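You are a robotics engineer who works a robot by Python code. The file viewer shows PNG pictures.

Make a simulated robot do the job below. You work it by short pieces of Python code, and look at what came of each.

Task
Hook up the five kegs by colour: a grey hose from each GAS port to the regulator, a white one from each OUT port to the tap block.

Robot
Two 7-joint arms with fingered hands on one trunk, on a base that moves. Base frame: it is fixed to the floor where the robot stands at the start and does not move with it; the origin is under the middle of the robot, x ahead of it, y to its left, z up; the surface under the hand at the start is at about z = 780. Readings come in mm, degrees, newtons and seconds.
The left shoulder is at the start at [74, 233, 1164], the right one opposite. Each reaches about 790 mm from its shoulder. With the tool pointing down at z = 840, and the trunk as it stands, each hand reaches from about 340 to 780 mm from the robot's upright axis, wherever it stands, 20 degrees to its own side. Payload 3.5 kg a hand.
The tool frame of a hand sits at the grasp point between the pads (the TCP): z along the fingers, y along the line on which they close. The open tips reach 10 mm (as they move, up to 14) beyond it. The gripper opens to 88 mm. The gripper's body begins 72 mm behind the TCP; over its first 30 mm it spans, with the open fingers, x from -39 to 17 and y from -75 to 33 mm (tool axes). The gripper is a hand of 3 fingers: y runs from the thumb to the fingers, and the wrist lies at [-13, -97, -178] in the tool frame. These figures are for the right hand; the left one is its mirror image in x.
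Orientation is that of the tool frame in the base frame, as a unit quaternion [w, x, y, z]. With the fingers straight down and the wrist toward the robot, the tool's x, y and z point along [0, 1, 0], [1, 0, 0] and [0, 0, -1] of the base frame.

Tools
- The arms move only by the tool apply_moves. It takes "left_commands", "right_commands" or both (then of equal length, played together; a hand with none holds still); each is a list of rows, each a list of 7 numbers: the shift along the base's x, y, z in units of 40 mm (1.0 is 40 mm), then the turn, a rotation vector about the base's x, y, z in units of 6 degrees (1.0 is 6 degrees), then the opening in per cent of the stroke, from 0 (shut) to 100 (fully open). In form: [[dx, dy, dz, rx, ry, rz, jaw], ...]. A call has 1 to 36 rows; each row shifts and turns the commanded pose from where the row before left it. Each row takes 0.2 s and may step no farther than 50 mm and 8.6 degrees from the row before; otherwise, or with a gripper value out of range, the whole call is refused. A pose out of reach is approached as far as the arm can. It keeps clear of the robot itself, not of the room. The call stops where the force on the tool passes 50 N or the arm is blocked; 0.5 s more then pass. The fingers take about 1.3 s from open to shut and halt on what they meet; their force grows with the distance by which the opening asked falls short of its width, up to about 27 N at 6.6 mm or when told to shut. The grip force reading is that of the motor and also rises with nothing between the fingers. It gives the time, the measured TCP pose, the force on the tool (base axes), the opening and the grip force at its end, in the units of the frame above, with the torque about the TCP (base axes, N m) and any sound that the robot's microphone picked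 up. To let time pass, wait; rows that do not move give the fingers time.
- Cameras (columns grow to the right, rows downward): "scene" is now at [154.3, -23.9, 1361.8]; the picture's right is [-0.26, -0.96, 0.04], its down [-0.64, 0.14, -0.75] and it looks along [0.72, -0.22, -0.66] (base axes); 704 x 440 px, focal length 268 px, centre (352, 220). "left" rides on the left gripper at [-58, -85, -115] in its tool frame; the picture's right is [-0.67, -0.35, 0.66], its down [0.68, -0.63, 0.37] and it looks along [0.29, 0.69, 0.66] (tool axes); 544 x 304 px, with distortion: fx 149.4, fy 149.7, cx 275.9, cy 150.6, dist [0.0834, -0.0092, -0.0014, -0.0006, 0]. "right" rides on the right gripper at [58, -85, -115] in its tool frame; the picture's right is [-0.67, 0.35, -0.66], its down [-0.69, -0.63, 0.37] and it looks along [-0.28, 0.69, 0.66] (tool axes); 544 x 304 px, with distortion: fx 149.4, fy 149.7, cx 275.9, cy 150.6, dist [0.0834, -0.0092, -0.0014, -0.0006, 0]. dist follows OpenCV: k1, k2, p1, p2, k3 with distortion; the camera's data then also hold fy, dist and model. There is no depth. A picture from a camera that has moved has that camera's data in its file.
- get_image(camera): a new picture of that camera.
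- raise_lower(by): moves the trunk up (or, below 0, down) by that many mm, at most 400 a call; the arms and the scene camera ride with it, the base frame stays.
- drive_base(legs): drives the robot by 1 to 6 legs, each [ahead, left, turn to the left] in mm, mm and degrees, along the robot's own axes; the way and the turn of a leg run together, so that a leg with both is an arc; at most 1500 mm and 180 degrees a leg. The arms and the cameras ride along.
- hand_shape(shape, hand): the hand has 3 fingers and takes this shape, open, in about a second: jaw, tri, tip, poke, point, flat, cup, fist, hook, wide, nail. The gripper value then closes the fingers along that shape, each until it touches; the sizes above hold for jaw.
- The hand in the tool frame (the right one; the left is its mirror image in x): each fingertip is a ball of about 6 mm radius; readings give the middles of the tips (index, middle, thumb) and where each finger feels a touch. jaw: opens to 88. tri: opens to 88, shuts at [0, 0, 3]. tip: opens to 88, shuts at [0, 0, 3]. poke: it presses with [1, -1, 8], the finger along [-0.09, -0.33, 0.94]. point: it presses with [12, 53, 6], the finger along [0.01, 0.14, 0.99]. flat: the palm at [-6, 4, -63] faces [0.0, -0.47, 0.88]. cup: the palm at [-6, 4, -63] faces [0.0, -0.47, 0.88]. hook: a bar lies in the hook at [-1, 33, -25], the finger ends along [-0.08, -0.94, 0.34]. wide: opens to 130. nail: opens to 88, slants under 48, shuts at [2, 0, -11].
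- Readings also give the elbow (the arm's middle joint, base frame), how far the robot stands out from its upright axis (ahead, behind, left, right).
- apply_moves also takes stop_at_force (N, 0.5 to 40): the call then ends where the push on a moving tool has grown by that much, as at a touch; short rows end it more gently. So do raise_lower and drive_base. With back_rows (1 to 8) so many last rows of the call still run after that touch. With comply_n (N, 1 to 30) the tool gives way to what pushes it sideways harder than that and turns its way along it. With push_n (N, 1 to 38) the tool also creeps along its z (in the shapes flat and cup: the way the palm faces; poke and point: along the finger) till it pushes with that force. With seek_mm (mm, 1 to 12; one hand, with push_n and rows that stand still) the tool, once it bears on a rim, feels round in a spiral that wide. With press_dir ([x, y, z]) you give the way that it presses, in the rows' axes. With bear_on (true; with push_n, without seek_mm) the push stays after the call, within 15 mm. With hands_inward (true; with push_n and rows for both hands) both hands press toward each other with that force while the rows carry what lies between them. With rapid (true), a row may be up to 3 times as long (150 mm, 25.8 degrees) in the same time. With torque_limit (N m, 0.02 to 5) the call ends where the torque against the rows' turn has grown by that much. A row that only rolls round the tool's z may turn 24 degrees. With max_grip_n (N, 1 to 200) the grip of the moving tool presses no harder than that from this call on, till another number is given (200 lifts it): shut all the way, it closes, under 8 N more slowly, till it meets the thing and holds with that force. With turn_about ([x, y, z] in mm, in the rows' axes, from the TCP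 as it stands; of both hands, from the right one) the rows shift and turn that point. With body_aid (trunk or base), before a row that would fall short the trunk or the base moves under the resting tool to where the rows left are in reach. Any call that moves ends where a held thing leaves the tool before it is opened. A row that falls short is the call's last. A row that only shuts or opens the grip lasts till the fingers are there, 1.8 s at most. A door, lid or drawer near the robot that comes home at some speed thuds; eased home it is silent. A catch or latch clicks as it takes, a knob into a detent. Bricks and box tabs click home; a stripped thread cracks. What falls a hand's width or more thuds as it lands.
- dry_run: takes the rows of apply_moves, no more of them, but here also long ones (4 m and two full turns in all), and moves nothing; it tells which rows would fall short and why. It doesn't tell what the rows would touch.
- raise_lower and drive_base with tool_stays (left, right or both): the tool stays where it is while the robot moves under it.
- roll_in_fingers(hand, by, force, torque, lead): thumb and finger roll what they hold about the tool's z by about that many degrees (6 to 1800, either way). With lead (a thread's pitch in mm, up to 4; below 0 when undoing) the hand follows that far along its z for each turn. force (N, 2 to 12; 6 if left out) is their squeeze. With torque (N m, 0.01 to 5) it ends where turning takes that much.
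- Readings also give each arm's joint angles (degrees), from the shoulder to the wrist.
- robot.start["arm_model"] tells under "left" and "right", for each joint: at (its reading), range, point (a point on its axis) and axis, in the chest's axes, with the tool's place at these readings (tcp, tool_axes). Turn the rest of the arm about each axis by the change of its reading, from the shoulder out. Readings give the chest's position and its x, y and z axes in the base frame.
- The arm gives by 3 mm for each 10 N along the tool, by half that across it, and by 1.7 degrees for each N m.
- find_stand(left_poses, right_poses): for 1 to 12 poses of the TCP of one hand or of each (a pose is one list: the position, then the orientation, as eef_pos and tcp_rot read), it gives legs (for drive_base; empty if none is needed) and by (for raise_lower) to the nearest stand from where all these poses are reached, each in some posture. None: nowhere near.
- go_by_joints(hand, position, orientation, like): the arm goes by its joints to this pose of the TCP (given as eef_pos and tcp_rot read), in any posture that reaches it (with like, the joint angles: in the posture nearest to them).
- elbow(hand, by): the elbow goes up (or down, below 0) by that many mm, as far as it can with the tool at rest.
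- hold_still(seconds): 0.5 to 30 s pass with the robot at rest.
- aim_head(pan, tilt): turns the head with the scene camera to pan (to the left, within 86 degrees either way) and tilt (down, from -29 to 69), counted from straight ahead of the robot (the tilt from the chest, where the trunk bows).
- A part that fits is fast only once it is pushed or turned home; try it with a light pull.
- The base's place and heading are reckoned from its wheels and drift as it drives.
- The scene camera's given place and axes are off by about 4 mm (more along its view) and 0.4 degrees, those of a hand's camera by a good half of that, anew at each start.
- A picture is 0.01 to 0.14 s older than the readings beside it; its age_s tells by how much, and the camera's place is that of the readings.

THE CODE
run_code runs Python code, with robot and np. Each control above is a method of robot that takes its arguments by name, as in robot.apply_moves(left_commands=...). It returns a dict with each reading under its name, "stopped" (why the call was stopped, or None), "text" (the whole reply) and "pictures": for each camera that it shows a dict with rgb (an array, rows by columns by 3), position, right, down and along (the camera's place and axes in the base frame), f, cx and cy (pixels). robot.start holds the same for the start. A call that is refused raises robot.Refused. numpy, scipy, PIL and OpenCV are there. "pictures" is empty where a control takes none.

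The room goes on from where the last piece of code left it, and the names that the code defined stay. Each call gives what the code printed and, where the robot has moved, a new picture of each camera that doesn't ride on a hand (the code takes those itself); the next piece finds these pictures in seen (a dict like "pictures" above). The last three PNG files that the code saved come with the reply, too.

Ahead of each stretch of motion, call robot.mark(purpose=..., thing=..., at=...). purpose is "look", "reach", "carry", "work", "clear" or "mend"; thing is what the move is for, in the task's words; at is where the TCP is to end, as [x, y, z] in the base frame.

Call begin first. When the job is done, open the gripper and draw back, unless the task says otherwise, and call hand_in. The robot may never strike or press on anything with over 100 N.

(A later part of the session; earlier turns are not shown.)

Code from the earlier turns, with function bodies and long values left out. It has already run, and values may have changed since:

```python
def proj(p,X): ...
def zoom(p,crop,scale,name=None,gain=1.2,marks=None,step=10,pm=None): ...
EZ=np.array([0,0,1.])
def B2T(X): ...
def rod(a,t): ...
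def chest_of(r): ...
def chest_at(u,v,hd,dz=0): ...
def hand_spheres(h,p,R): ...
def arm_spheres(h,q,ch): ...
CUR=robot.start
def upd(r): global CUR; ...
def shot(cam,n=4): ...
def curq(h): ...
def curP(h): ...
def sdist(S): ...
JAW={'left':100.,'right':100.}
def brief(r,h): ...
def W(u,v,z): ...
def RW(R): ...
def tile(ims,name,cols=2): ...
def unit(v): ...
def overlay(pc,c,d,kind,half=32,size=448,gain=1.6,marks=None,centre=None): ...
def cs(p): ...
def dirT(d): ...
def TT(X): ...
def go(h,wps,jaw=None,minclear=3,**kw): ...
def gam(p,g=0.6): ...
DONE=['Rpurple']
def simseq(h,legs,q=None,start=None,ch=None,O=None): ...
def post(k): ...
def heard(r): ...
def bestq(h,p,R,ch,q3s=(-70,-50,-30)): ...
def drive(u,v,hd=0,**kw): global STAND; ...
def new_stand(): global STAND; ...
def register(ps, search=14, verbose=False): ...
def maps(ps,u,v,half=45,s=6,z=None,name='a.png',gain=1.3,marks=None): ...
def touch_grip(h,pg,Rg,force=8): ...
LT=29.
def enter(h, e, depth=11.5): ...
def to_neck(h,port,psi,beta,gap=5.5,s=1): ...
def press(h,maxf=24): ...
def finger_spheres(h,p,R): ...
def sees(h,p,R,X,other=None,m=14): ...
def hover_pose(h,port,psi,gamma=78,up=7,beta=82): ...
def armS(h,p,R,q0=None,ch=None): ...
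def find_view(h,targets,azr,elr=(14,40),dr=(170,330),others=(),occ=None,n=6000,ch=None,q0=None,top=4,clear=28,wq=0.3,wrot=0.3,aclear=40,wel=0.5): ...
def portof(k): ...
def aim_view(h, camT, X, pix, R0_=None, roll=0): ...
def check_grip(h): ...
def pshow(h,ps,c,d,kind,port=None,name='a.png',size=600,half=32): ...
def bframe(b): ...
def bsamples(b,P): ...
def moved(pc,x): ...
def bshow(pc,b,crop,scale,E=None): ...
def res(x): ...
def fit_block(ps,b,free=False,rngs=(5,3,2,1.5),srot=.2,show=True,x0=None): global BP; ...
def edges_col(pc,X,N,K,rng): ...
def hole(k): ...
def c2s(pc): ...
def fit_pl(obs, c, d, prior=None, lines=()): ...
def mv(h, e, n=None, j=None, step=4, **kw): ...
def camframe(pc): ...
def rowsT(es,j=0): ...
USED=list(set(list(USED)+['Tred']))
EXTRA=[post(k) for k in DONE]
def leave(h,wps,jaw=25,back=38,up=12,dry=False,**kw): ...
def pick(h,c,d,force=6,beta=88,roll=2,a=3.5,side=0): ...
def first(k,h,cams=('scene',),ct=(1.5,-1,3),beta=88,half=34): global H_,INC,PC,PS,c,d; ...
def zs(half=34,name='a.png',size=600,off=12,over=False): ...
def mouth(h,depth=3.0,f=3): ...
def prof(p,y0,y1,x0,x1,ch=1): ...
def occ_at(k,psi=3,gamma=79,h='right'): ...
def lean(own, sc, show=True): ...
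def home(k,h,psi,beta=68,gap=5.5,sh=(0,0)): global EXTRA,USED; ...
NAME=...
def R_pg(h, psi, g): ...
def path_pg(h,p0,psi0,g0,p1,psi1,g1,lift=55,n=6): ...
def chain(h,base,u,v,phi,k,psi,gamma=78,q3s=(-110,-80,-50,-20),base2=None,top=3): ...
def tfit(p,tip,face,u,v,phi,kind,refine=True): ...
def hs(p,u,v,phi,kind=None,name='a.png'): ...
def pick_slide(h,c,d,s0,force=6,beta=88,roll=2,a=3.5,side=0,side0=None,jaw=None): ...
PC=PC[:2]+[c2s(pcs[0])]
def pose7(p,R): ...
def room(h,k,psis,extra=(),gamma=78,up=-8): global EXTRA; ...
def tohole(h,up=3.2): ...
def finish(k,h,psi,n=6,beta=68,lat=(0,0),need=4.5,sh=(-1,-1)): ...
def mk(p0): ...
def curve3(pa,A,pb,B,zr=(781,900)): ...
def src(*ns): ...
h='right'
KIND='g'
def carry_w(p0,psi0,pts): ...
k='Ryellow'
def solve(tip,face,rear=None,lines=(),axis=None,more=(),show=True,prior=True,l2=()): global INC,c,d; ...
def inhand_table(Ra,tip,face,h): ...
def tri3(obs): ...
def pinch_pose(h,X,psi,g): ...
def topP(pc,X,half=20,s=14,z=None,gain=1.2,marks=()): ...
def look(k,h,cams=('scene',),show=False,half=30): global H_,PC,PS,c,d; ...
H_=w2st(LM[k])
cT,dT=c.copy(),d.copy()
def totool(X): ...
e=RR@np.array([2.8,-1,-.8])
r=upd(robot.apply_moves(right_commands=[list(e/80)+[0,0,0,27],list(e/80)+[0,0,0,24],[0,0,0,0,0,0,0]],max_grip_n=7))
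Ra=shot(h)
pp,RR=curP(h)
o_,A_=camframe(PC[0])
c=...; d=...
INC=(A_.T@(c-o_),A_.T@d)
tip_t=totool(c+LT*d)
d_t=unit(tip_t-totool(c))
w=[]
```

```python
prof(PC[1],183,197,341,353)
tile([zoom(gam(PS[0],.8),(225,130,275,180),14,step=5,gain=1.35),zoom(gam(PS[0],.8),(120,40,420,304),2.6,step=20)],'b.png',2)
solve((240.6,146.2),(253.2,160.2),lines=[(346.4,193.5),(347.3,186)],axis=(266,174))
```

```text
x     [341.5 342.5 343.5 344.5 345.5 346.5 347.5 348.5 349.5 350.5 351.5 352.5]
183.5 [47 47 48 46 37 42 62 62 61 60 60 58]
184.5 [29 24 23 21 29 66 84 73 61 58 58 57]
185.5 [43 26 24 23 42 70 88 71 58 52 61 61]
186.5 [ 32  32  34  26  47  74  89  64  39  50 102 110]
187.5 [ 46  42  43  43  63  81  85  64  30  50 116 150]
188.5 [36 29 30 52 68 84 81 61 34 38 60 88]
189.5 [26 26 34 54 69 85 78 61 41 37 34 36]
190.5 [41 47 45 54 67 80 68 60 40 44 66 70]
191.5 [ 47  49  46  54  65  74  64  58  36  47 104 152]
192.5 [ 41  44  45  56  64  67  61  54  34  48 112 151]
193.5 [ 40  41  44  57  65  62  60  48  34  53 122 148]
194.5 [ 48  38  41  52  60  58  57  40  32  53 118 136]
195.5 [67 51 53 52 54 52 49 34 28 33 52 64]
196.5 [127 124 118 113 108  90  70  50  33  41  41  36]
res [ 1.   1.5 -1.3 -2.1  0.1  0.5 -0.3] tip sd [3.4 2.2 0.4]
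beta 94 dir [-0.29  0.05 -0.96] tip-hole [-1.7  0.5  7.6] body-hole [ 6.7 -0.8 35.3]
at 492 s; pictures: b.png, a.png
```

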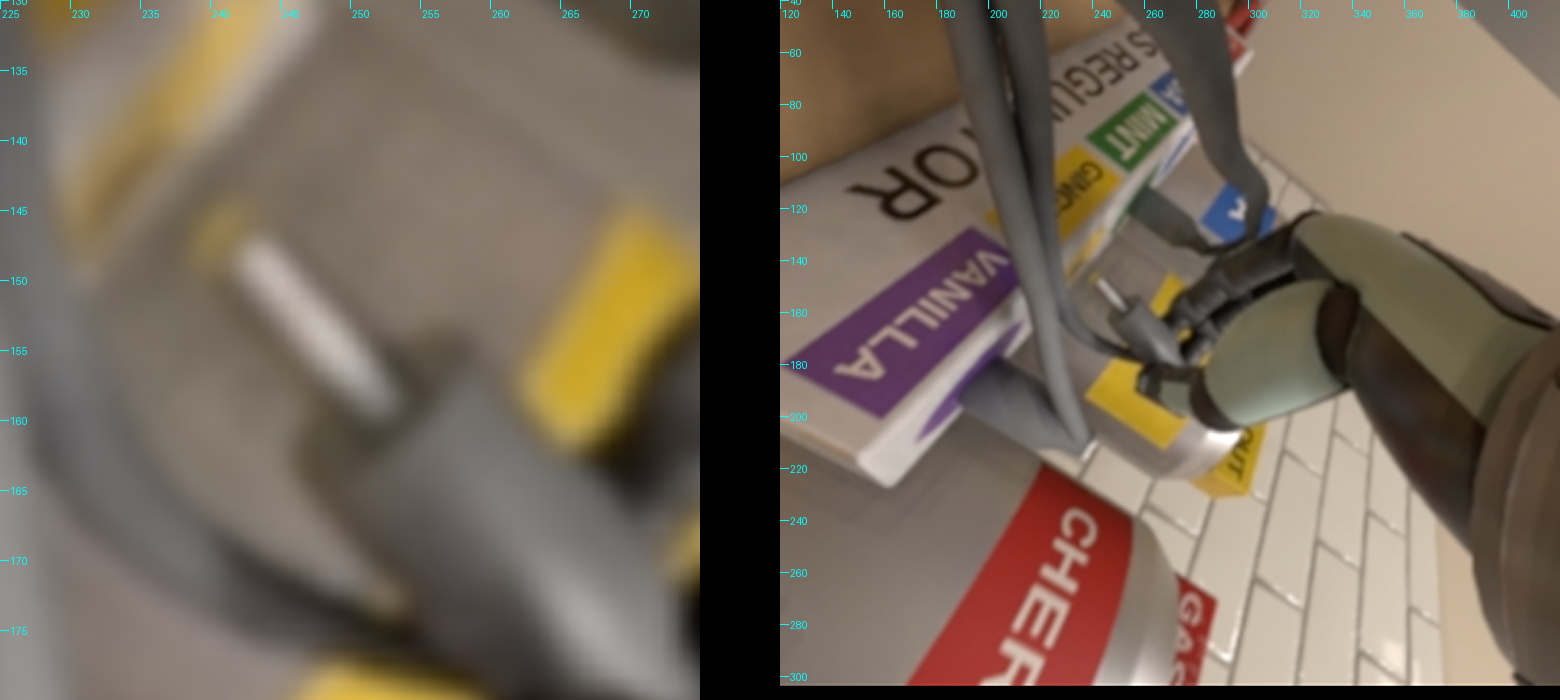

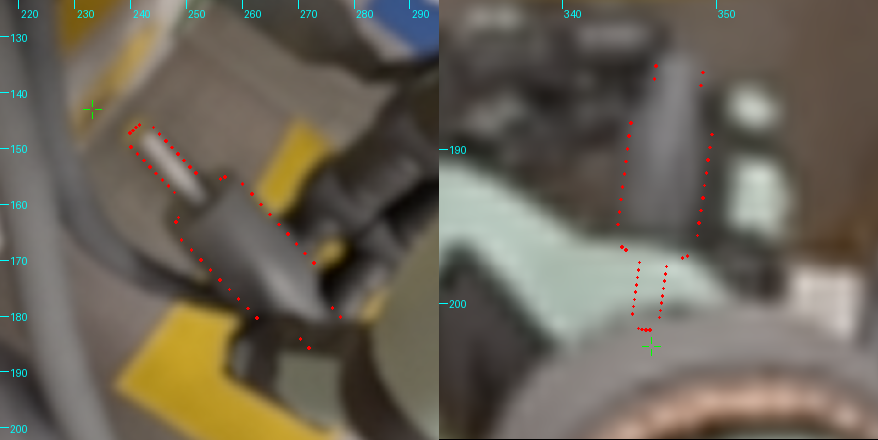

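```python
pp,RR=curP(h); print(bestq(h,pp,RR,chest_at(115,37,-1),q3s=(-110,-90)))
robot.mark(purpose='look',thing='grey plug over the ginger regulator port, from the side',at=[float(x) for x in pp])
drive(115,37,-1,tool_stays='right'); S=shot('scene',6); register([S]); print(TT(curP(h)[0]),curq(h),CUR[h+'_fingertips'],B2T(CUR[h+'_force']))
look(k,h,('scene','left')); zs(30,off=16)
```

```text
['[90, -12, -110, 37, 158, 41, -144] m5 c13', '[90, -12, -110, 37, 0, -41, 58] m10 c13', '[82, -11, -90, 37, 147, 39, -157] m12 c12', '[82, -11, -90, 37, -13, -39, 43] m11 c13']
stop None base [114.6  31.3   1.2] []
stand 6 [4.93 1.22 0.14] n 13 median err 0.06 bad []
[745.4 257.7 878.5] [  90.4  -10.1 -112.8   37.8    1.9  -43.3   60.4] [[5.3, 12.5, 2.3], [-8.5, 9.2, 3.8], [0.1, -10.0, 1.9]] [-0.11  0.6   0.8 ]
right 72 shift [ 2.1  2.2 -1.7] [0.11 0.18 0.11]
scene 47 shift [-0.7 -0.2  0.3] [ 0.01 -0.03 -0.  ]
left 60 shift [-1.7 -0.6 -1.6] [ 0.01  0.04 -0.  ]
rms 0.22 [ 27.7  122.    17.6   21.17  -2.7  -20.95]
tip-hole [-0.5 -0.4  8. ] dir [-0.29  0.04 -0.96]
right hole [233.7 141.5] tip [241.  146.8] face [252.6 159.1] rear [276.3 184.6]
scene hole [276.8 213.5] tip [276.3 211.6] face [275.6 206.4] rear [274.1 193.9]
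left hole [315.1 132. ] tip [313.1 131.8] face [308.3 132.4] rear [297.  133.7]
at 494 s; pictures: scene, a.png
```

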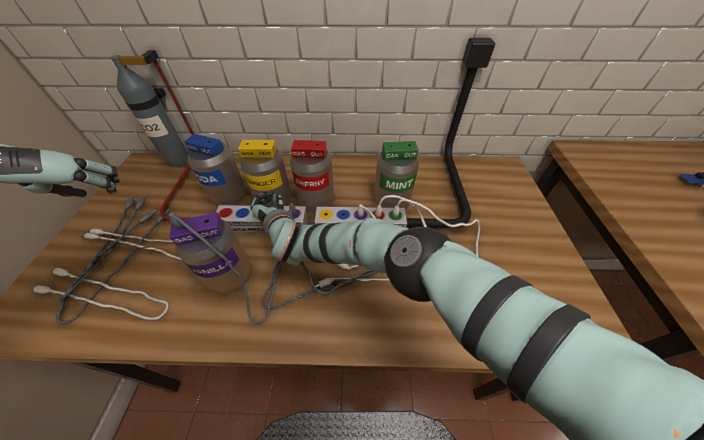

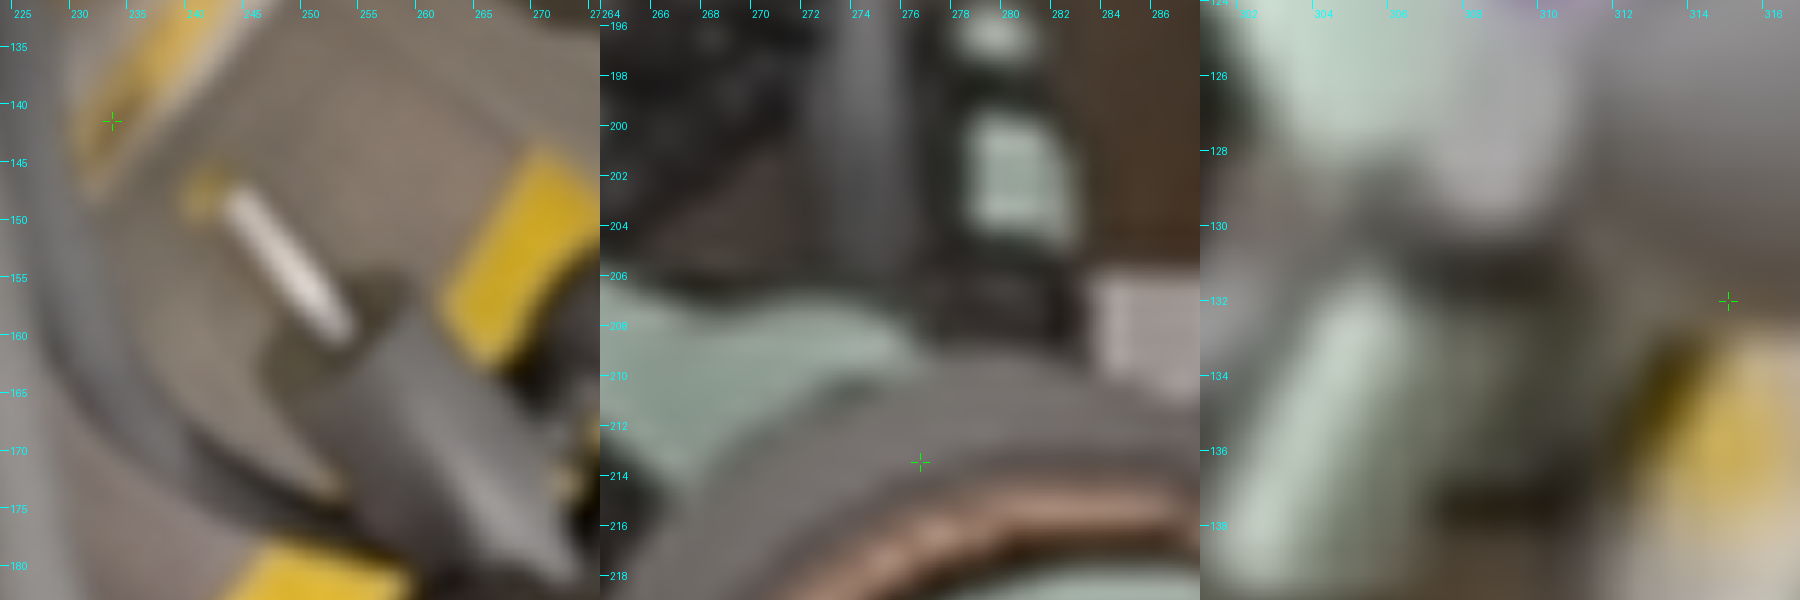

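```python
pp,RR=curP(h); SR=np.vstack([arm_spheres(h,curq(h),chest_of(CUR))[0],finger_spheres(h,pp,RR)])
Fo=np.vstack([finger_spheres(h,pp,RR)[2:10],hand_spheres(h,pp,RR)[1:]])
V=find_view('left',[c+LT*d,H_+2*EZ],(95,135),elr=(14,34),dr=(170,300),others=[SR],occ=[Fo,Fo],n=5000)
for o in V: simseq('left',[('v',[(o[1],o[2])])])
```

```text
198 found
tcp [710. 502. 912.] cam [560. 480. 933.] az 128 el 20 L 295 rot 60 sc 2.10 [ 19.  55.  -3.  80. 113. -24. -53.] [502.  34.]
tcp [735. 457. 940.] cam [583. 463. 926.] az 127 el 20 L 267 rot 57 sc 1.93 [ 24.  44.   5.  75. 130. -38. -81.] [504.  77.]
tcp [745. 478. 942.] cam [597. 468. 981.] az 123 el 31 L 288 rot 48 sc 1.95 [ 35.  66. -22.  77. 108. -28. -40.] [485.  44.]
tcp [730. 477. 933.] cam [580. 486. 902.] az 124 el 14 L 279 rot 57 sc 1.84 [ 25.  38.  13.  69. 136. -49. -93.] [494.  45.]
v 10 {'qend': array([ 19.,  53.,  -1.,  80., 109., -26., -51.]), 'err': 0.0, 'marg': 34, 'clear': (51, 'purple', 9)}
v 10 {'qend': array([ 24.,  41.,   8.,  75., 126., -41., -78.]), 'err': 0.0, 'marg': 35, 'clear': (32, 'purple', 9)}
v 9 {'qend': array([ 34.,  64., -18.,  77., 106., -31., -39.]), 'err': 0.0, 'marg': 35, 'clear': (44, 'blue', 0)}
v 10 {'qend': array([ 25.,  37.,  15.,  69., 133., -50., -91.]), 'err': 0.0, 'marg': 31, 'clear': (56, 'purple', 9)}
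at 494 s; pictures: none, as the robot has not moved
```

```python
o=V[2]
robot.mark(purpose='look',thing='pin of the grey plug over the ginger regulator port',at=[float(x) for x in o[1]])
go('left',[(o[1],o[2])])
look(k,h,('scene','left')); zs(30,off=18)
```

```text
t 497.3 stop=None | T [744.9 476.7 941.5] F [ 0.  -0.3 -0.1] w 24.8 gf 0.0 q [ 32  64 -15  79 103 -33 -35] || right_touch: [[5.5, 7.9, 3.4], [-5.7, 4.9, 3.5], [2.0, -6.2, 2.0]] ; left joints allow a turn about the tool's z of: [100.0, 0.0]
right 73 shift [ 2.   2.3 -1.7] [0.11 0.18 0.05]
scene 49 shift [-0.4 -0.3  0.5] [-0.04 -0.02  0.04]
left 124 shift [ 2.3 -0.1 -1.9] [0.08 0.24 0.18]
rms 0.25 [ 27.7  122.    17.6   21.17  -2.7  -20.95]
tip-hole [-0.6 -0.5  7.9] dir [-0.29  0.04 -0.96]
right hole [233.9 141.6] tip [241.  146.8] face [252.6 159.1] rear [276.3 184.6]
scene hole [275.7 210.4] tip [275.2 208.6] face [274.5 203.3] rear [272.9 190.5]
left hole [492.   42.9] tip [487.1  37.6] face [468.5  32.2] rear [428.7  20.4]
at 497 s; pictures: scene, a.png
```

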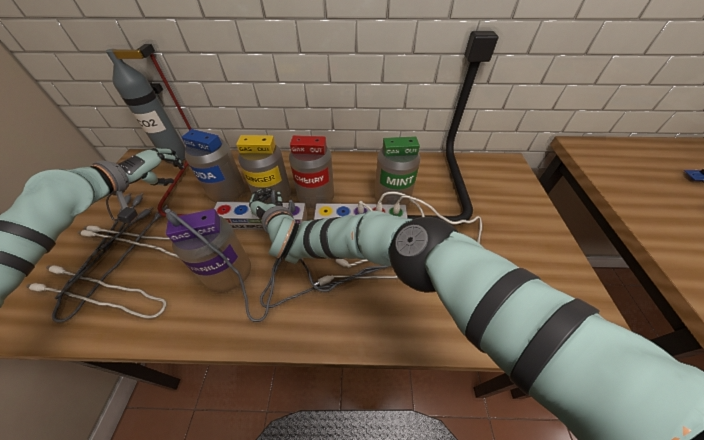

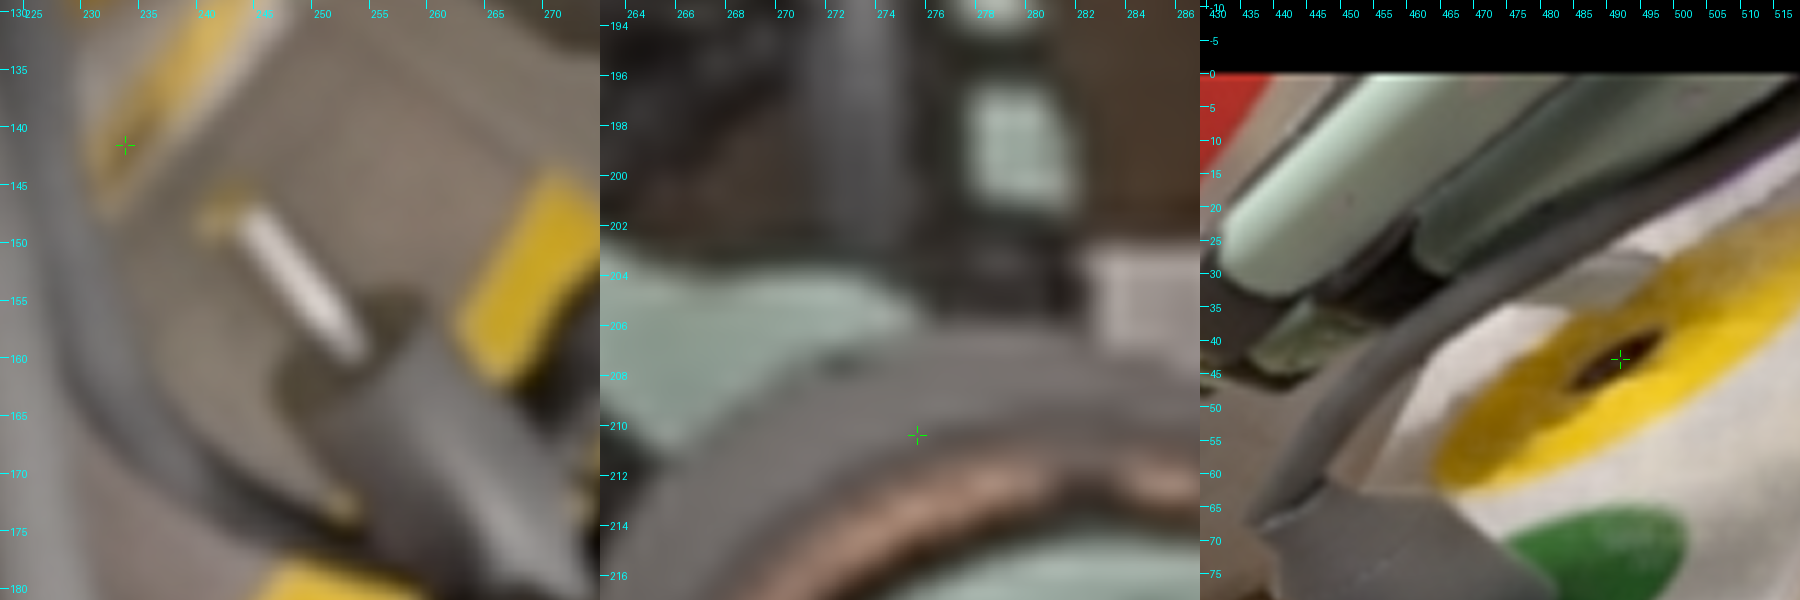

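```python
tile([zoom(gam(PS[2],.8),(455,10,520,55),16,step=5,gain=1.3,pm=proj(PC[2],np.array([H_,c+LT*d,c+13*d])))],'a.png',1)
for e in((-4,-2.5,0),(-8,-5,0),(0,0,-3)): print(e,proj(PC[2],c+LT*d+W(*e)-W(0,0,0))[0].round(1))
```

```text
(-4, -2.5, 0) [495.3  31.9]
(-8, -5, 0) [503.8  25.9]
(0, 0, -3) [489.5  39.3]
at 497 s; pictures: a.png
```

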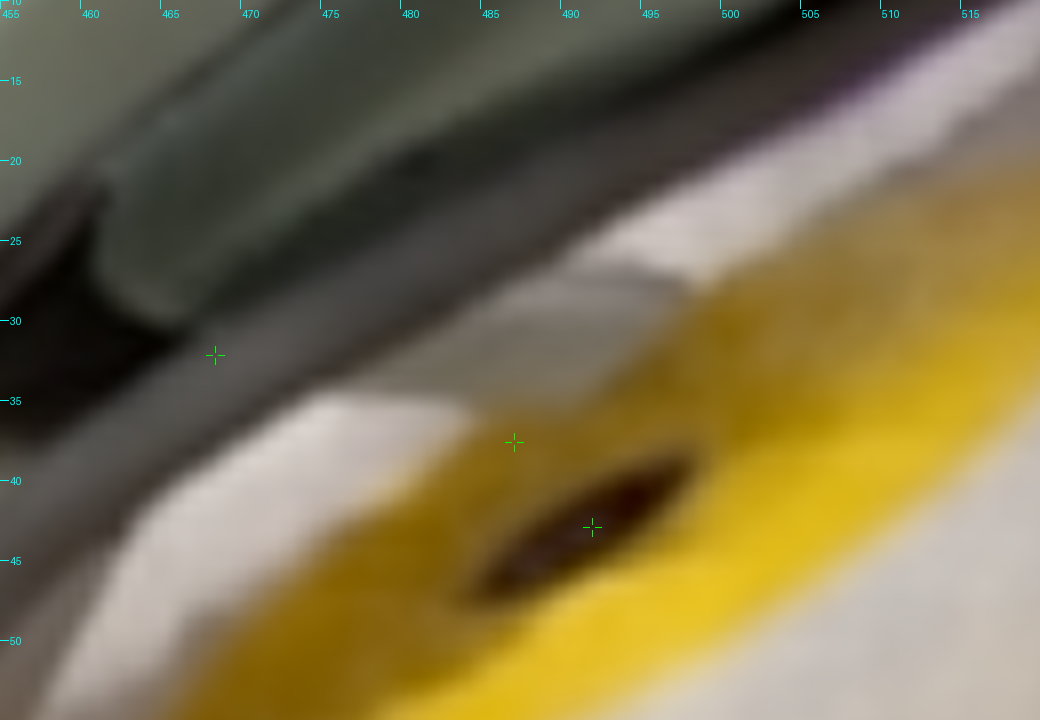

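```python
solve((241.8,146.8),(254,160.3),lines=[(273.3,200)],axis=(266.5,174),more=[(PC[2],LT,(493.8,31.8),.8)],l2=[(484,30.6)],show=False)
robot.mark(purpose='work',thing='insert the grey plug in the ginger regulator port',at=[float(x) for x in portof(k)+np.array([0,0,28])])
tohole(h,up=3); look(k,h,('scene','left'))
def zv(i,w=22,s=14,off=LT-3,step=5,gain=1.3):
    p=PC[i]; u,v=proj(p,c+off*d)[0].round(); return zoom(gam(p,.8),(u-w,v-w,u+w,v+w),s,step=step,gain=gain,pm=proj(p,np.array([H_,c+LT*d,c+13*d])))
tile([zv(0),zv(2)],'a.png',2)
```

```text
res [ 0.7  0.9 -0.6 -2.1 -0.3  0.1  2.1 -1.   0.1] tip sd [0.4 0.3 0.3]
beta 99 dir [-0.37 -0.03 -0.93] tip-hole [-4.3 -2.5  9.2] body-hole [ 6.3 -1.7 36.1]
ok [748.7 262.  872.6] F [-1.4 -0.5  1.6] [[5.3, 12.5, 2.3], [-8.5, 9.2, 3.8], [0.1, -10.0, 1.9]] []
right 72 shift [ 1.3  1.6 -1.6] [-0.08  0.08 -0.06]
scene 48 shift [-0.5 -0.4  0.5] [-0.02 -0.03  0.02]
left 120 shift [ 1.3  0.3 -0.8] [-0.01  0.3   0.05]
rms 0.24 [ 27.7  122.    17.6   21.17  -2.7  -20.95]
tip-hole [-1.4  0.7  3.5] dir [-0.36 -0.03 -0.93]
at 498 s; pictures: scene, a.png
```

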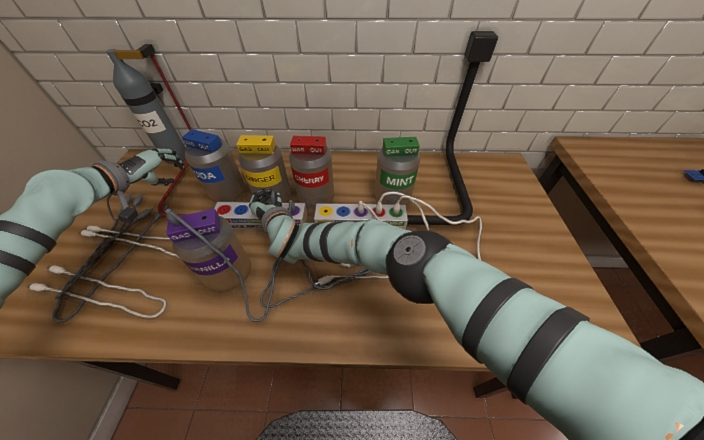

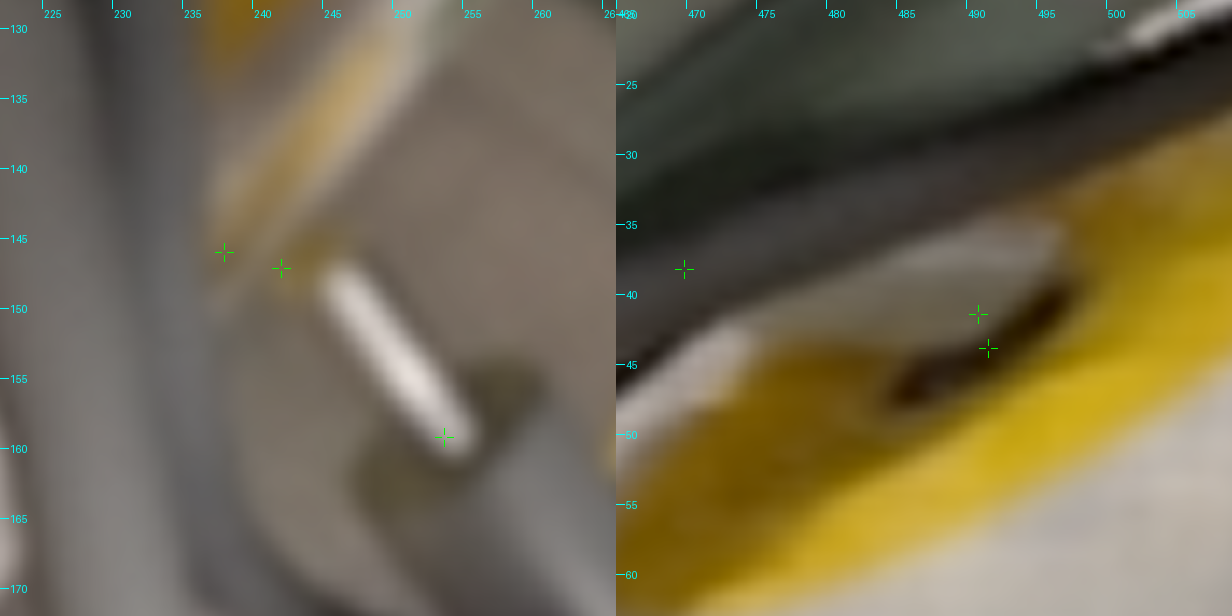

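```python
solve((243.3,146.8),(255,159.8),more=[(PC[2],LT,(492.3,39.5),.8)],l2=[(482,38.6)],show=False)
e=-B2T(c+LT*d-H_); dd=B2T(d); print(e)
pb=curP(h)[0]; a1=(e[0]+.6,e[1],e[2]+1.3)
r=upd(robot.apply_moves(right_commands=rowsT([tuple(np.array(a1)/2)]*2+[(dd[0]*1.4,dd[1]*1.4,-1.5)]*3),stop_at_force=2.5))
print(r['stopped'] is not None,B2T(curP(h)[0]-pb),B2T(r[h+'_force']),CUR[h+'_fingertips'],heard(r))
look(k,h,('scene','left')); tile([zv(0),zv(2)],'a.png',2)
```

```text
res [ 0.4  0.6 -0.6 -0.7  0.   0.6  0.3] tip sd [0.3 0.3 0.3]
beta 100 dir [-0.39 -0.01 -0.92] tip-hole [-2.7  0.8  4.4] body-hole [ 8.5  1.1 31.2]
[ 2.68 -0.79 -4.4 ]
True [ 1.54 -1.88 -7.6 ] [-1.18  0.31  3.  ] [[5.1, 11.9, 4.0], [-9.9, 9.6, 2.3], [0.1, -10.0, 1.9]] []
right 66 shift [ 0.9  1.3 -1.9] [-0.14  0.09  0.02]
scene 50 shift [-0.7 -0.4  0.4] [-0.02 -0.02  0.04]
left 125 shift [ 1.3  0.3 -0.8] [0.01 0.31 0.01]
rms 0.25 [ 27.7  122.    17.6   21.17  -2.7  -20.95]
tip-hole [ 0.3 -0.3 -2.7] dir [-0.39 -0.01 -0.92]
at 500 s; pictures: scene, a.png
```

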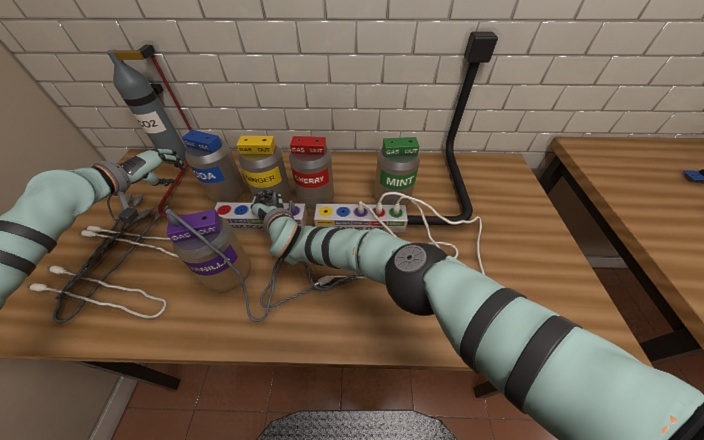

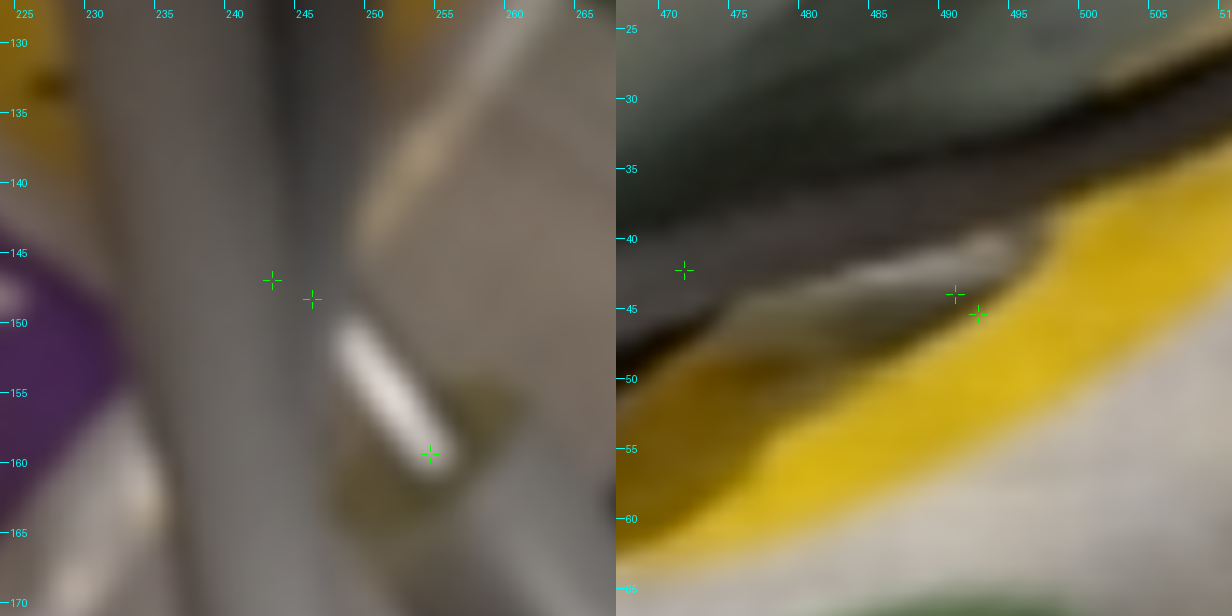

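```python
pb=curP(h)[0]
r=upd(robot.apply_moves(right_commands=rowsT([(-1.8,0,0)]*8),push_n=4.5,press_dir=[0,0,-1]))
print(r['stopped'],B2T(curP(h)[0]-pb),B2T(r[h+'_force']),CUR[h+'_fingertips'],heard(r))
look(k,h,('scene','left')); c=H_+26*EZ; d=-EZ; tile([zv(0,w=30,s=10,off=14),zv(2,w=36,s=8.3,off=14)],'a.png',2)
```

```text
None [-10.68  -0.52   4.7 ] [2.11 0.35 6.2 ] [[4.0, 11.0, 3.8], [-9.8, 8.9, 1.4], [-0.7, -10.5, 1.5]] []
right 66 shift [ 1.   0.7 -1.2] [-0.06  0.05 -0.03]
scene 56 shift [-0.8 -0.4  0.6] [-0.02 -0.02  0.04]
left 122 shift [ 1.4  0.1 -0.6] [0.05 0.33 0.07]
rms 0.25 [ 27.7  122.    17.6   21.17  -2.7  -20.95]
tip-hole [-12.3  -1.1   0.6] dir [-0.38 -0.01 -0.92]
at 502 s; pictures: scene, a.png
```

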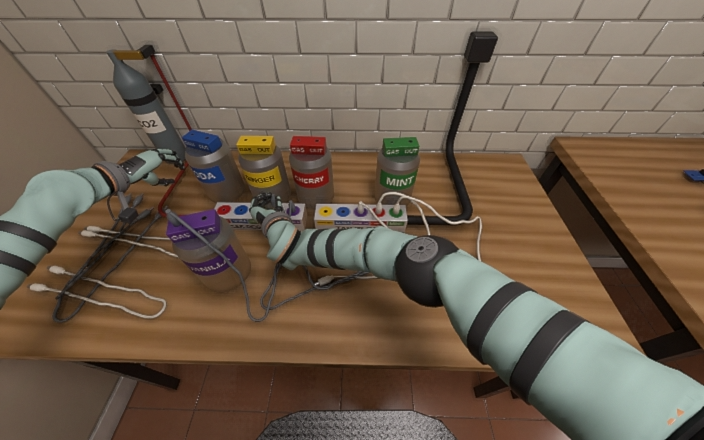

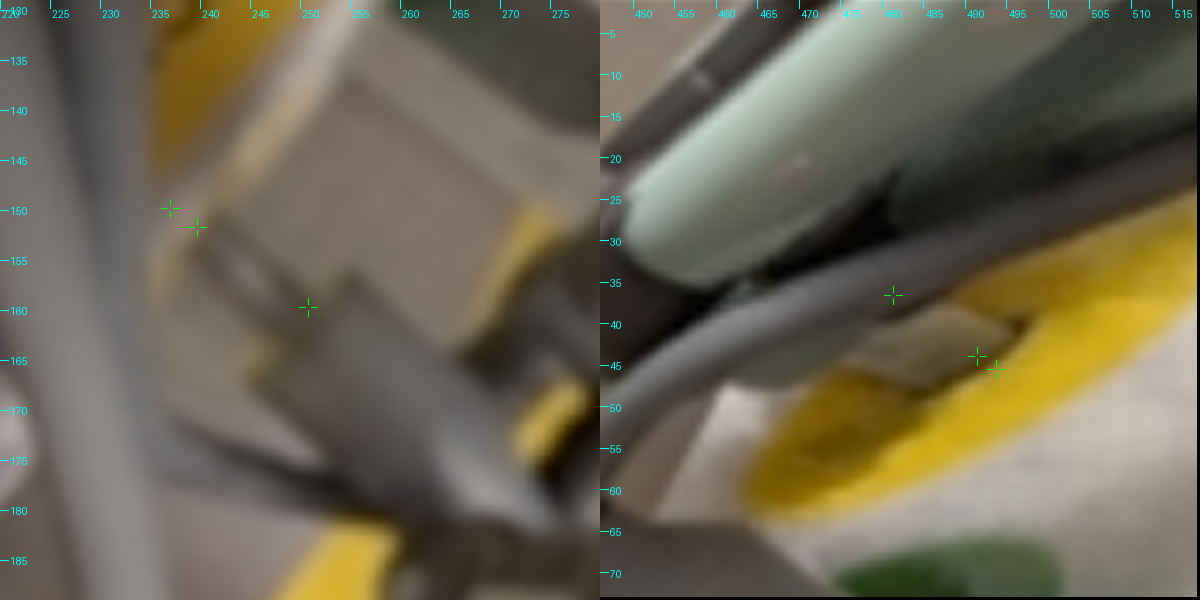

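```python
def through(face,own=(),sc=(),l2=(),more=()):
    # plug whose axis passes through the hole
    global c,d,INC
    obs=([(PC[0],13,face,.6)] if face else [])+list(more); ln=[(PC[0],uv,.7) for uv in own]+[(PC[1],uv,.3) for uv in sc]+[(PC[2],uv,.6) for uv in l2]
    def pr(c,d): e=H_-.8*EZ-c; return (e-d*(e@d))/.4
    c,d=fit_pl(obs,H_+24*EZ,-EZ,prior=pr,lines=ln); dep=LT-(H_-c)@d; pp,RR=curP(h); L=(pp+3*RR[:,2]-H_)[2]
    print('depth %.1f'%dep,'dir',B2T(d).round(2),'shift to stand upright',(B2T(d)[:2]*L).round(1)); o_,A_=camframe(PC[0]); INC=(A_.T@(c-o_),A_.T@d); return dep
prof(PC[1],190,206,267,279)
through((250,161.3),own=[(261,171.5)],l2=[(481,41.2)])
tile([overlay(gam(p,.8),c,d,KIND,size=520,marks=[H_],centre=c+8*d,gain=1.2,half=30) for p in PC],'a.png',len(PC))
```

```text
x     [267.5 268.5 269.5 270.5 271.5 272.5 273.5 274.5 275.5 276.5 277.5 278.5]
190.5 [65 64 64 68 68 65 65 64 64 62 60 58]
191.5 [66 68 65 68 67 65 64 63 62 61 60 57]
192.5 [66 72 54 49 60 62 62 62 59 60 58 56]
193.5 [60 57 52 42 45 63 64 62 59 59 58 56]
194.5 [72 98 86 55 42 76 82 70 59 58 57 54]
195.5 [55 60 52 37 43 78 82 68 57 54 55 58]
196.5 [ 33  28  25  20  36  70  77  66  47  44  86 113]
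197.5 [ 33  21  15  17  42  68  78  69  34  52 121 153]
198.5 [ 32  21  26  29  51  70  77  69  36  43  86 112]
199.5 [30 36 42 36 58 73 76 70 46 38 39 44]
200.5 [34 39 30 30 58 64 66 63 42 34 40 58]
201.5 [ 28  28  28  32  53  62  64  64  42  40  78 137]
202.5 [ 27  28  36  36  44  55  56  60  44  38  81 152]
203.5 [ 31  44  52  51  44  52  54  57  42  36  78 150]
204.5 [ 47  55  56  54  45  49  53  58  47  34  71 150]
205.5 [ 56  58  56  53  52  49  55  57  47  35  58 121]
res [-0.  0. -0.  0.] tip sd [0.6 0.5 0.6]
depth 2.2 dir [-0.25 -0.01 -0.97] shift to stand upright [-10.1  -0.4]
at 502 s; pictures: a.png
```

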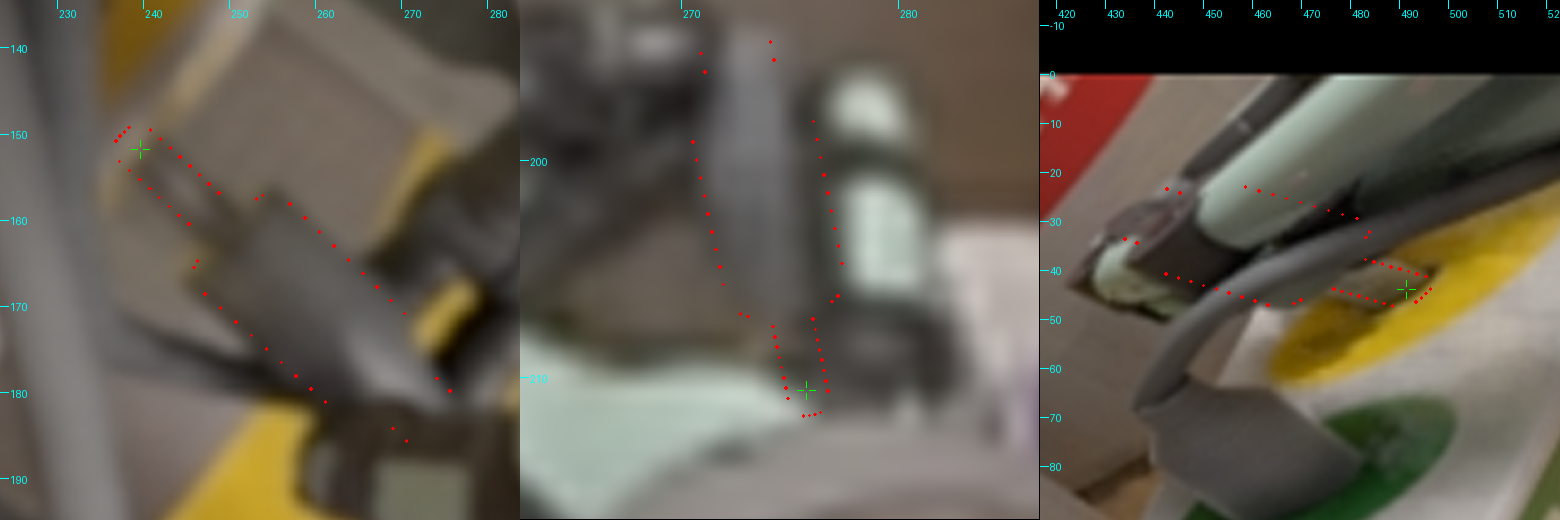

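```python
def erect(h,frac=.6,push=4.5,n=6,maxrot=9,extra=(0,0)):
    # turn the hand about the hole by part of the lean; the rest by a shift
    pp,RR=curP(h); axs=np.cross(d,-EZ); ang=np.arcsin(np.linalg.norm(axs)); axs=unit(axs); a1=min(ang*frac,np.radians(maxrot))
    G=pp+3*RR[:,2]; G1=H_+rod(axs,ang)@(G-H_)+W(extra[0],extra[1],0)-W(0,0,0); R1=rod(axs,a1)@RR; p1=G1-3*R1[:,2]; p1[2]=pp[2]+.5*(p1[2]-pp[2])
    row=list((p1-pp)/n/40)+list(axs*np.degrees(a1)/n/6)+[0]
    r=upd(robot.apply_moves(**{h+'_commands':[row]*n},push_n=push,press_dir=[0,0,-1]))
    print(r['stopped'],'asked',B2T(p1-pp).round(1),'got',B2T(curP(h)[0]-pp).round(1),B2T(r[h+'_force']).round(1),CUR[h+'_fingertips'],heard(r)); return r
erect(h,push=5.5,extra=(-1,0))
look(k,h,('scene','left')); c=H_+26*EZ; d=-EZ; tile([zv(0,w=30,s=10,off=14),zv(2,w=36,s=8.3,off=14)],'a.png',2)
```

```text
None asked [-11.5  -0.4   0.3] got [-12.1  -1.3  -1.6] [3.5 0.2 3.2] [[5.4, 12.3, 4.2], [-9.8, 8.9, 1.4], [-0.7, -10.5, 1.5]] []
right 48 shift [ 0.9  1.4 -3. ] [ 0.03  0.01 -0.  ]
scene 65 shift [-0.9 -0.1  0.2] [ 0.01 -0.02 -0.02]
left 117 shift [ 1.2  0.5 -0.9] [-0.06  0.28 -0.02]
rms 0.26 [ 27.7  122.    17.6   21.17  -2.7  -20.95]
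tip-hole [-5.8 -0.3 -2.9] dir [-0.11 -0.01 -0.99]
at 504 s; pictures: scene, a.png
```

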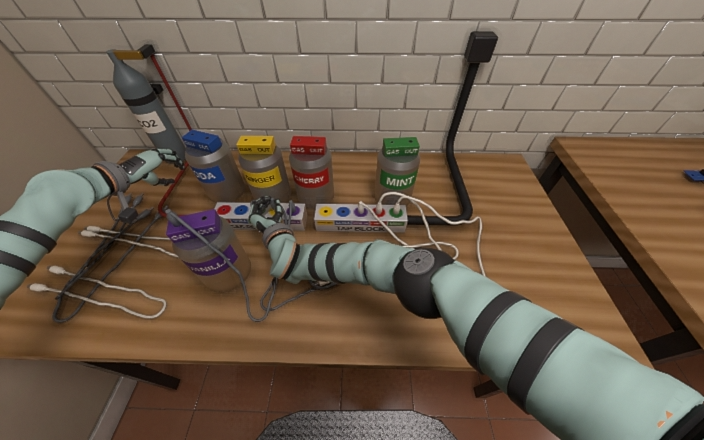

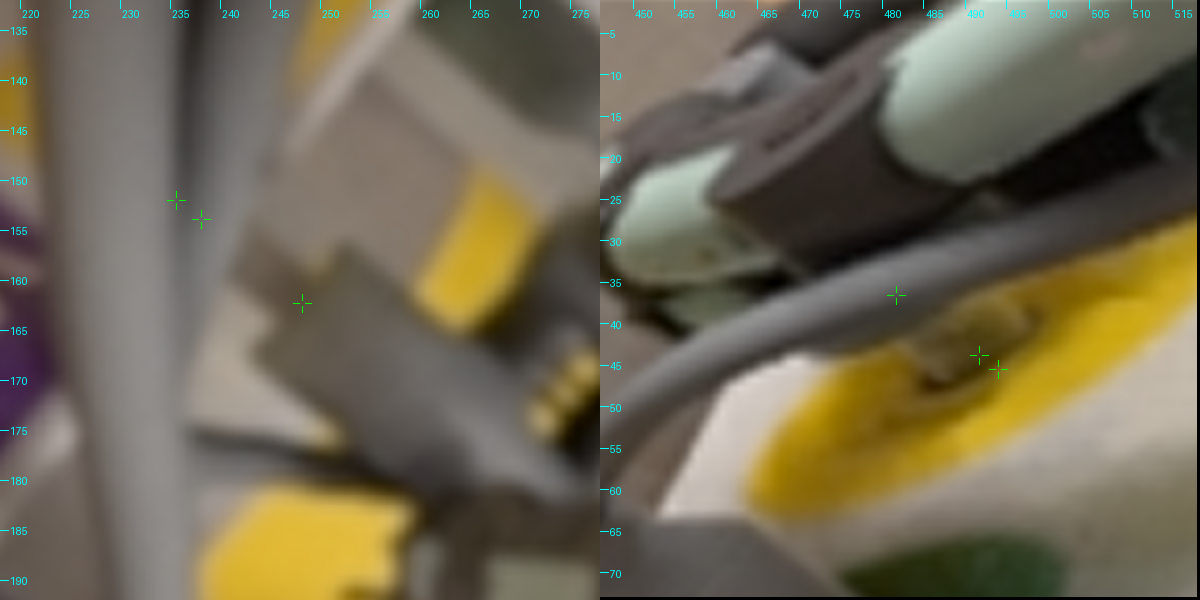

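```python
through((247.8,162),own=[(260,170.7)],l2=[(486,39.8)])
pb=curP(h)[0]
r=upd(robot.apply_moves(right_commands=rowsT([(0.15,0.1,-1.5)]*7),stop_at_force=7,max_grip_n=10))
print(r['stopped'] is not None,B2T(curP(h)[0]-pb),B2T(r[h+'_force']),CUR[h+'_fingertips'],CUR.get(h+'_touch'),heard(r))
look(k,h,('scene','left')); tile([zv(0,w=30,s=10,off=10),zv(2,w=36,s=8.3,off=10)],'a.png',2)
```

```text
res [ 0.4 -0.5  0.3  0. ] tip sd [0.5 0.5 0.6]
depth 3.6 dir [ 0.01 -0.03 -1.  ] shift to stand upright [ 0.5 -1. ]
True [ 0.88  0.22 -4.3 ] [2.94 0.98 3.7 ] [[5.4, 12.3, 4.2], [-9.8, 8.9, 1.4], [-0.7, -10.5, 1.5]] [[5.5, 9.0, 2.6], [-7.4, 5.1, 2.5], [0.0, -5.5, 3.1]] []
right 48 shift [ 1.4  1.8 -1.3] [ 0.07 -0.03 -0.05]
scene 64 shift [-1.2 -0.4  0.6] [ 0.01 -0.02  0.01]
left 117 shift [ 1.3  0.3 -0.9] [-0.01  0.25  0.01]
rms 0.26 [ 27.7  122.    17.6   21.17  -2.7  -20.95]
tip-hole [ 1.4  0.5 -9. ] dir [ 0.01 -0.03 -1.  ]
at 506 s; pictures: scene, a.png
```

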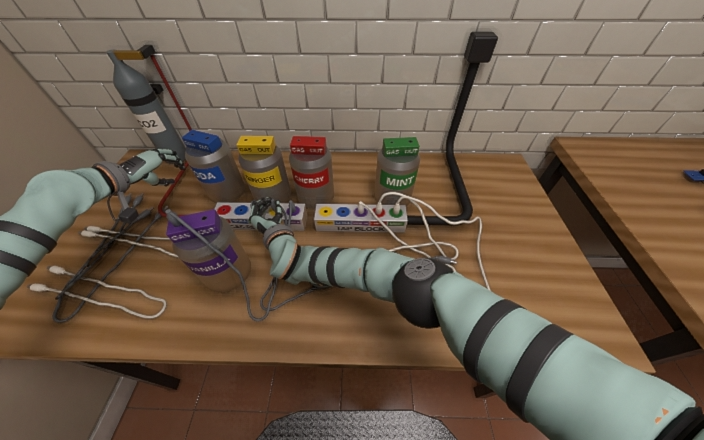

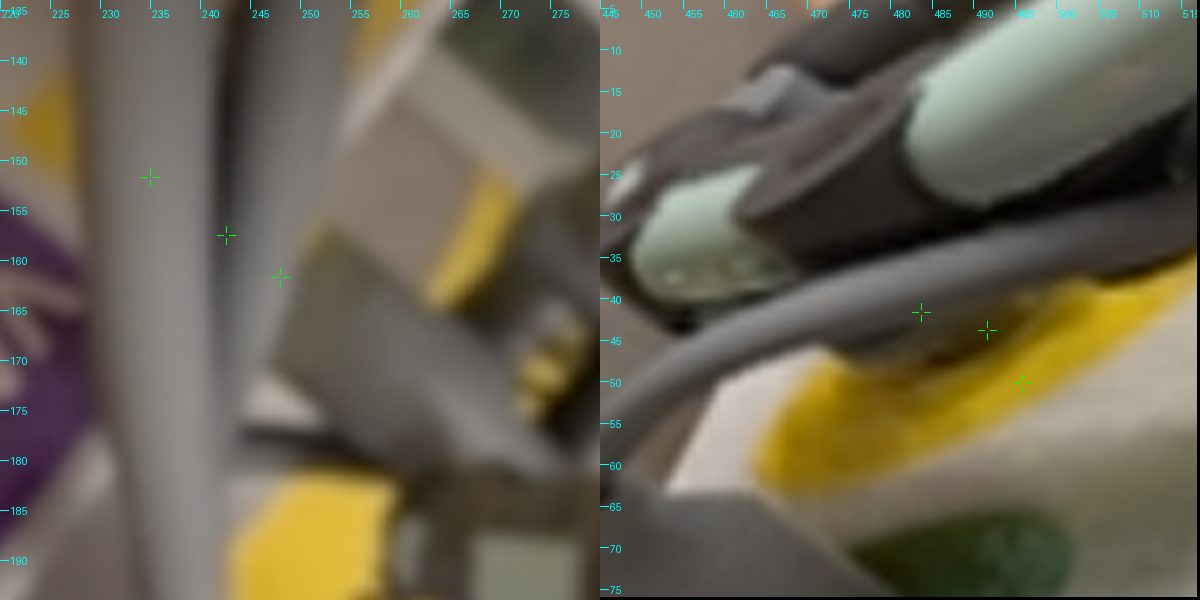

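```python
def done(k):
    global USED,EXTRA
    if k not in DONE: DONE.append(k)
    USED=list(set(list(USED)+[k])); EXTRA=[post(x) for x in DONE]
def push_home(k,h,maxf=23,grip_=14,ns=(6,2,2),comply=None,lim=14):
    robot.mark(purpose='work',thing='press the plug home in the port '+NAME[k],at=[float(x) for x in portof(k)+np.array([0,0,25])])
    pb=curP(h)[0]
    for n in ns:
        kw=dict(comply_n=comply) if comply else {}
        r=upd(robot.apply_moves(**{h+'_commands':[[0,0,-1.6/40,0,0,0,0]]*n},stop_at_force=maxf,max_grip_n=grip_,**kw)); print(r['stopped'] is not None,'F',B2T(r[h+'_force']),'moved',B2T(curP(h)[0]-pb),heard(r),CUR[h+'_fingertips'])
        if heard(r): done(k); return True
        if r[h+'_force'][2]>maxf-1 or r['stopped'] or (curP(h)[0]-pb)[2]<-lim: break
    return False
ok=push_home(k,h); print(ok)
look(k,h,('scene','left')); tile([zv(0,w=30,s=10,off=5),zv(2,w=36,s=8.3,off=10)],'a.png',2)
```

```text
False F [ 5.65  2.61 18.  ] moved [-0.65  0.61 -6.1 ] [] [[2.3, 11.8, 3.6], [-10.2, 9.6, 3.7], [-3.8, -9.1, 2.5]]
False F [ 3.13  2.22 16.1 ] moved [  0.63   2.04 -10.7 ] ['heard: snap'] [[4.0, 11.8, 4.0], [-10.2, 9.6, 3.7], [-3.8, -9.1, 2.5]]
True
right 39 shift [-0.4  1.4 -1.6] [-0.05  0.01  0.01]
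scene 63 shift [-1.2 -0.1  0.6] [-0.01 -0.02  0.02]
left 115 shift [ 1.1  0.2 -0.8] [0.02 0.25 0.03]
rms 0.26 [ 27.7  122.    17.6   21.17  -2.7  -20.95]
tip-hole [  0.9   0.5 -18.4] dir [ 0.02 -0.02 -1.  ]
at 508 s; pictures: scene, a.png
```

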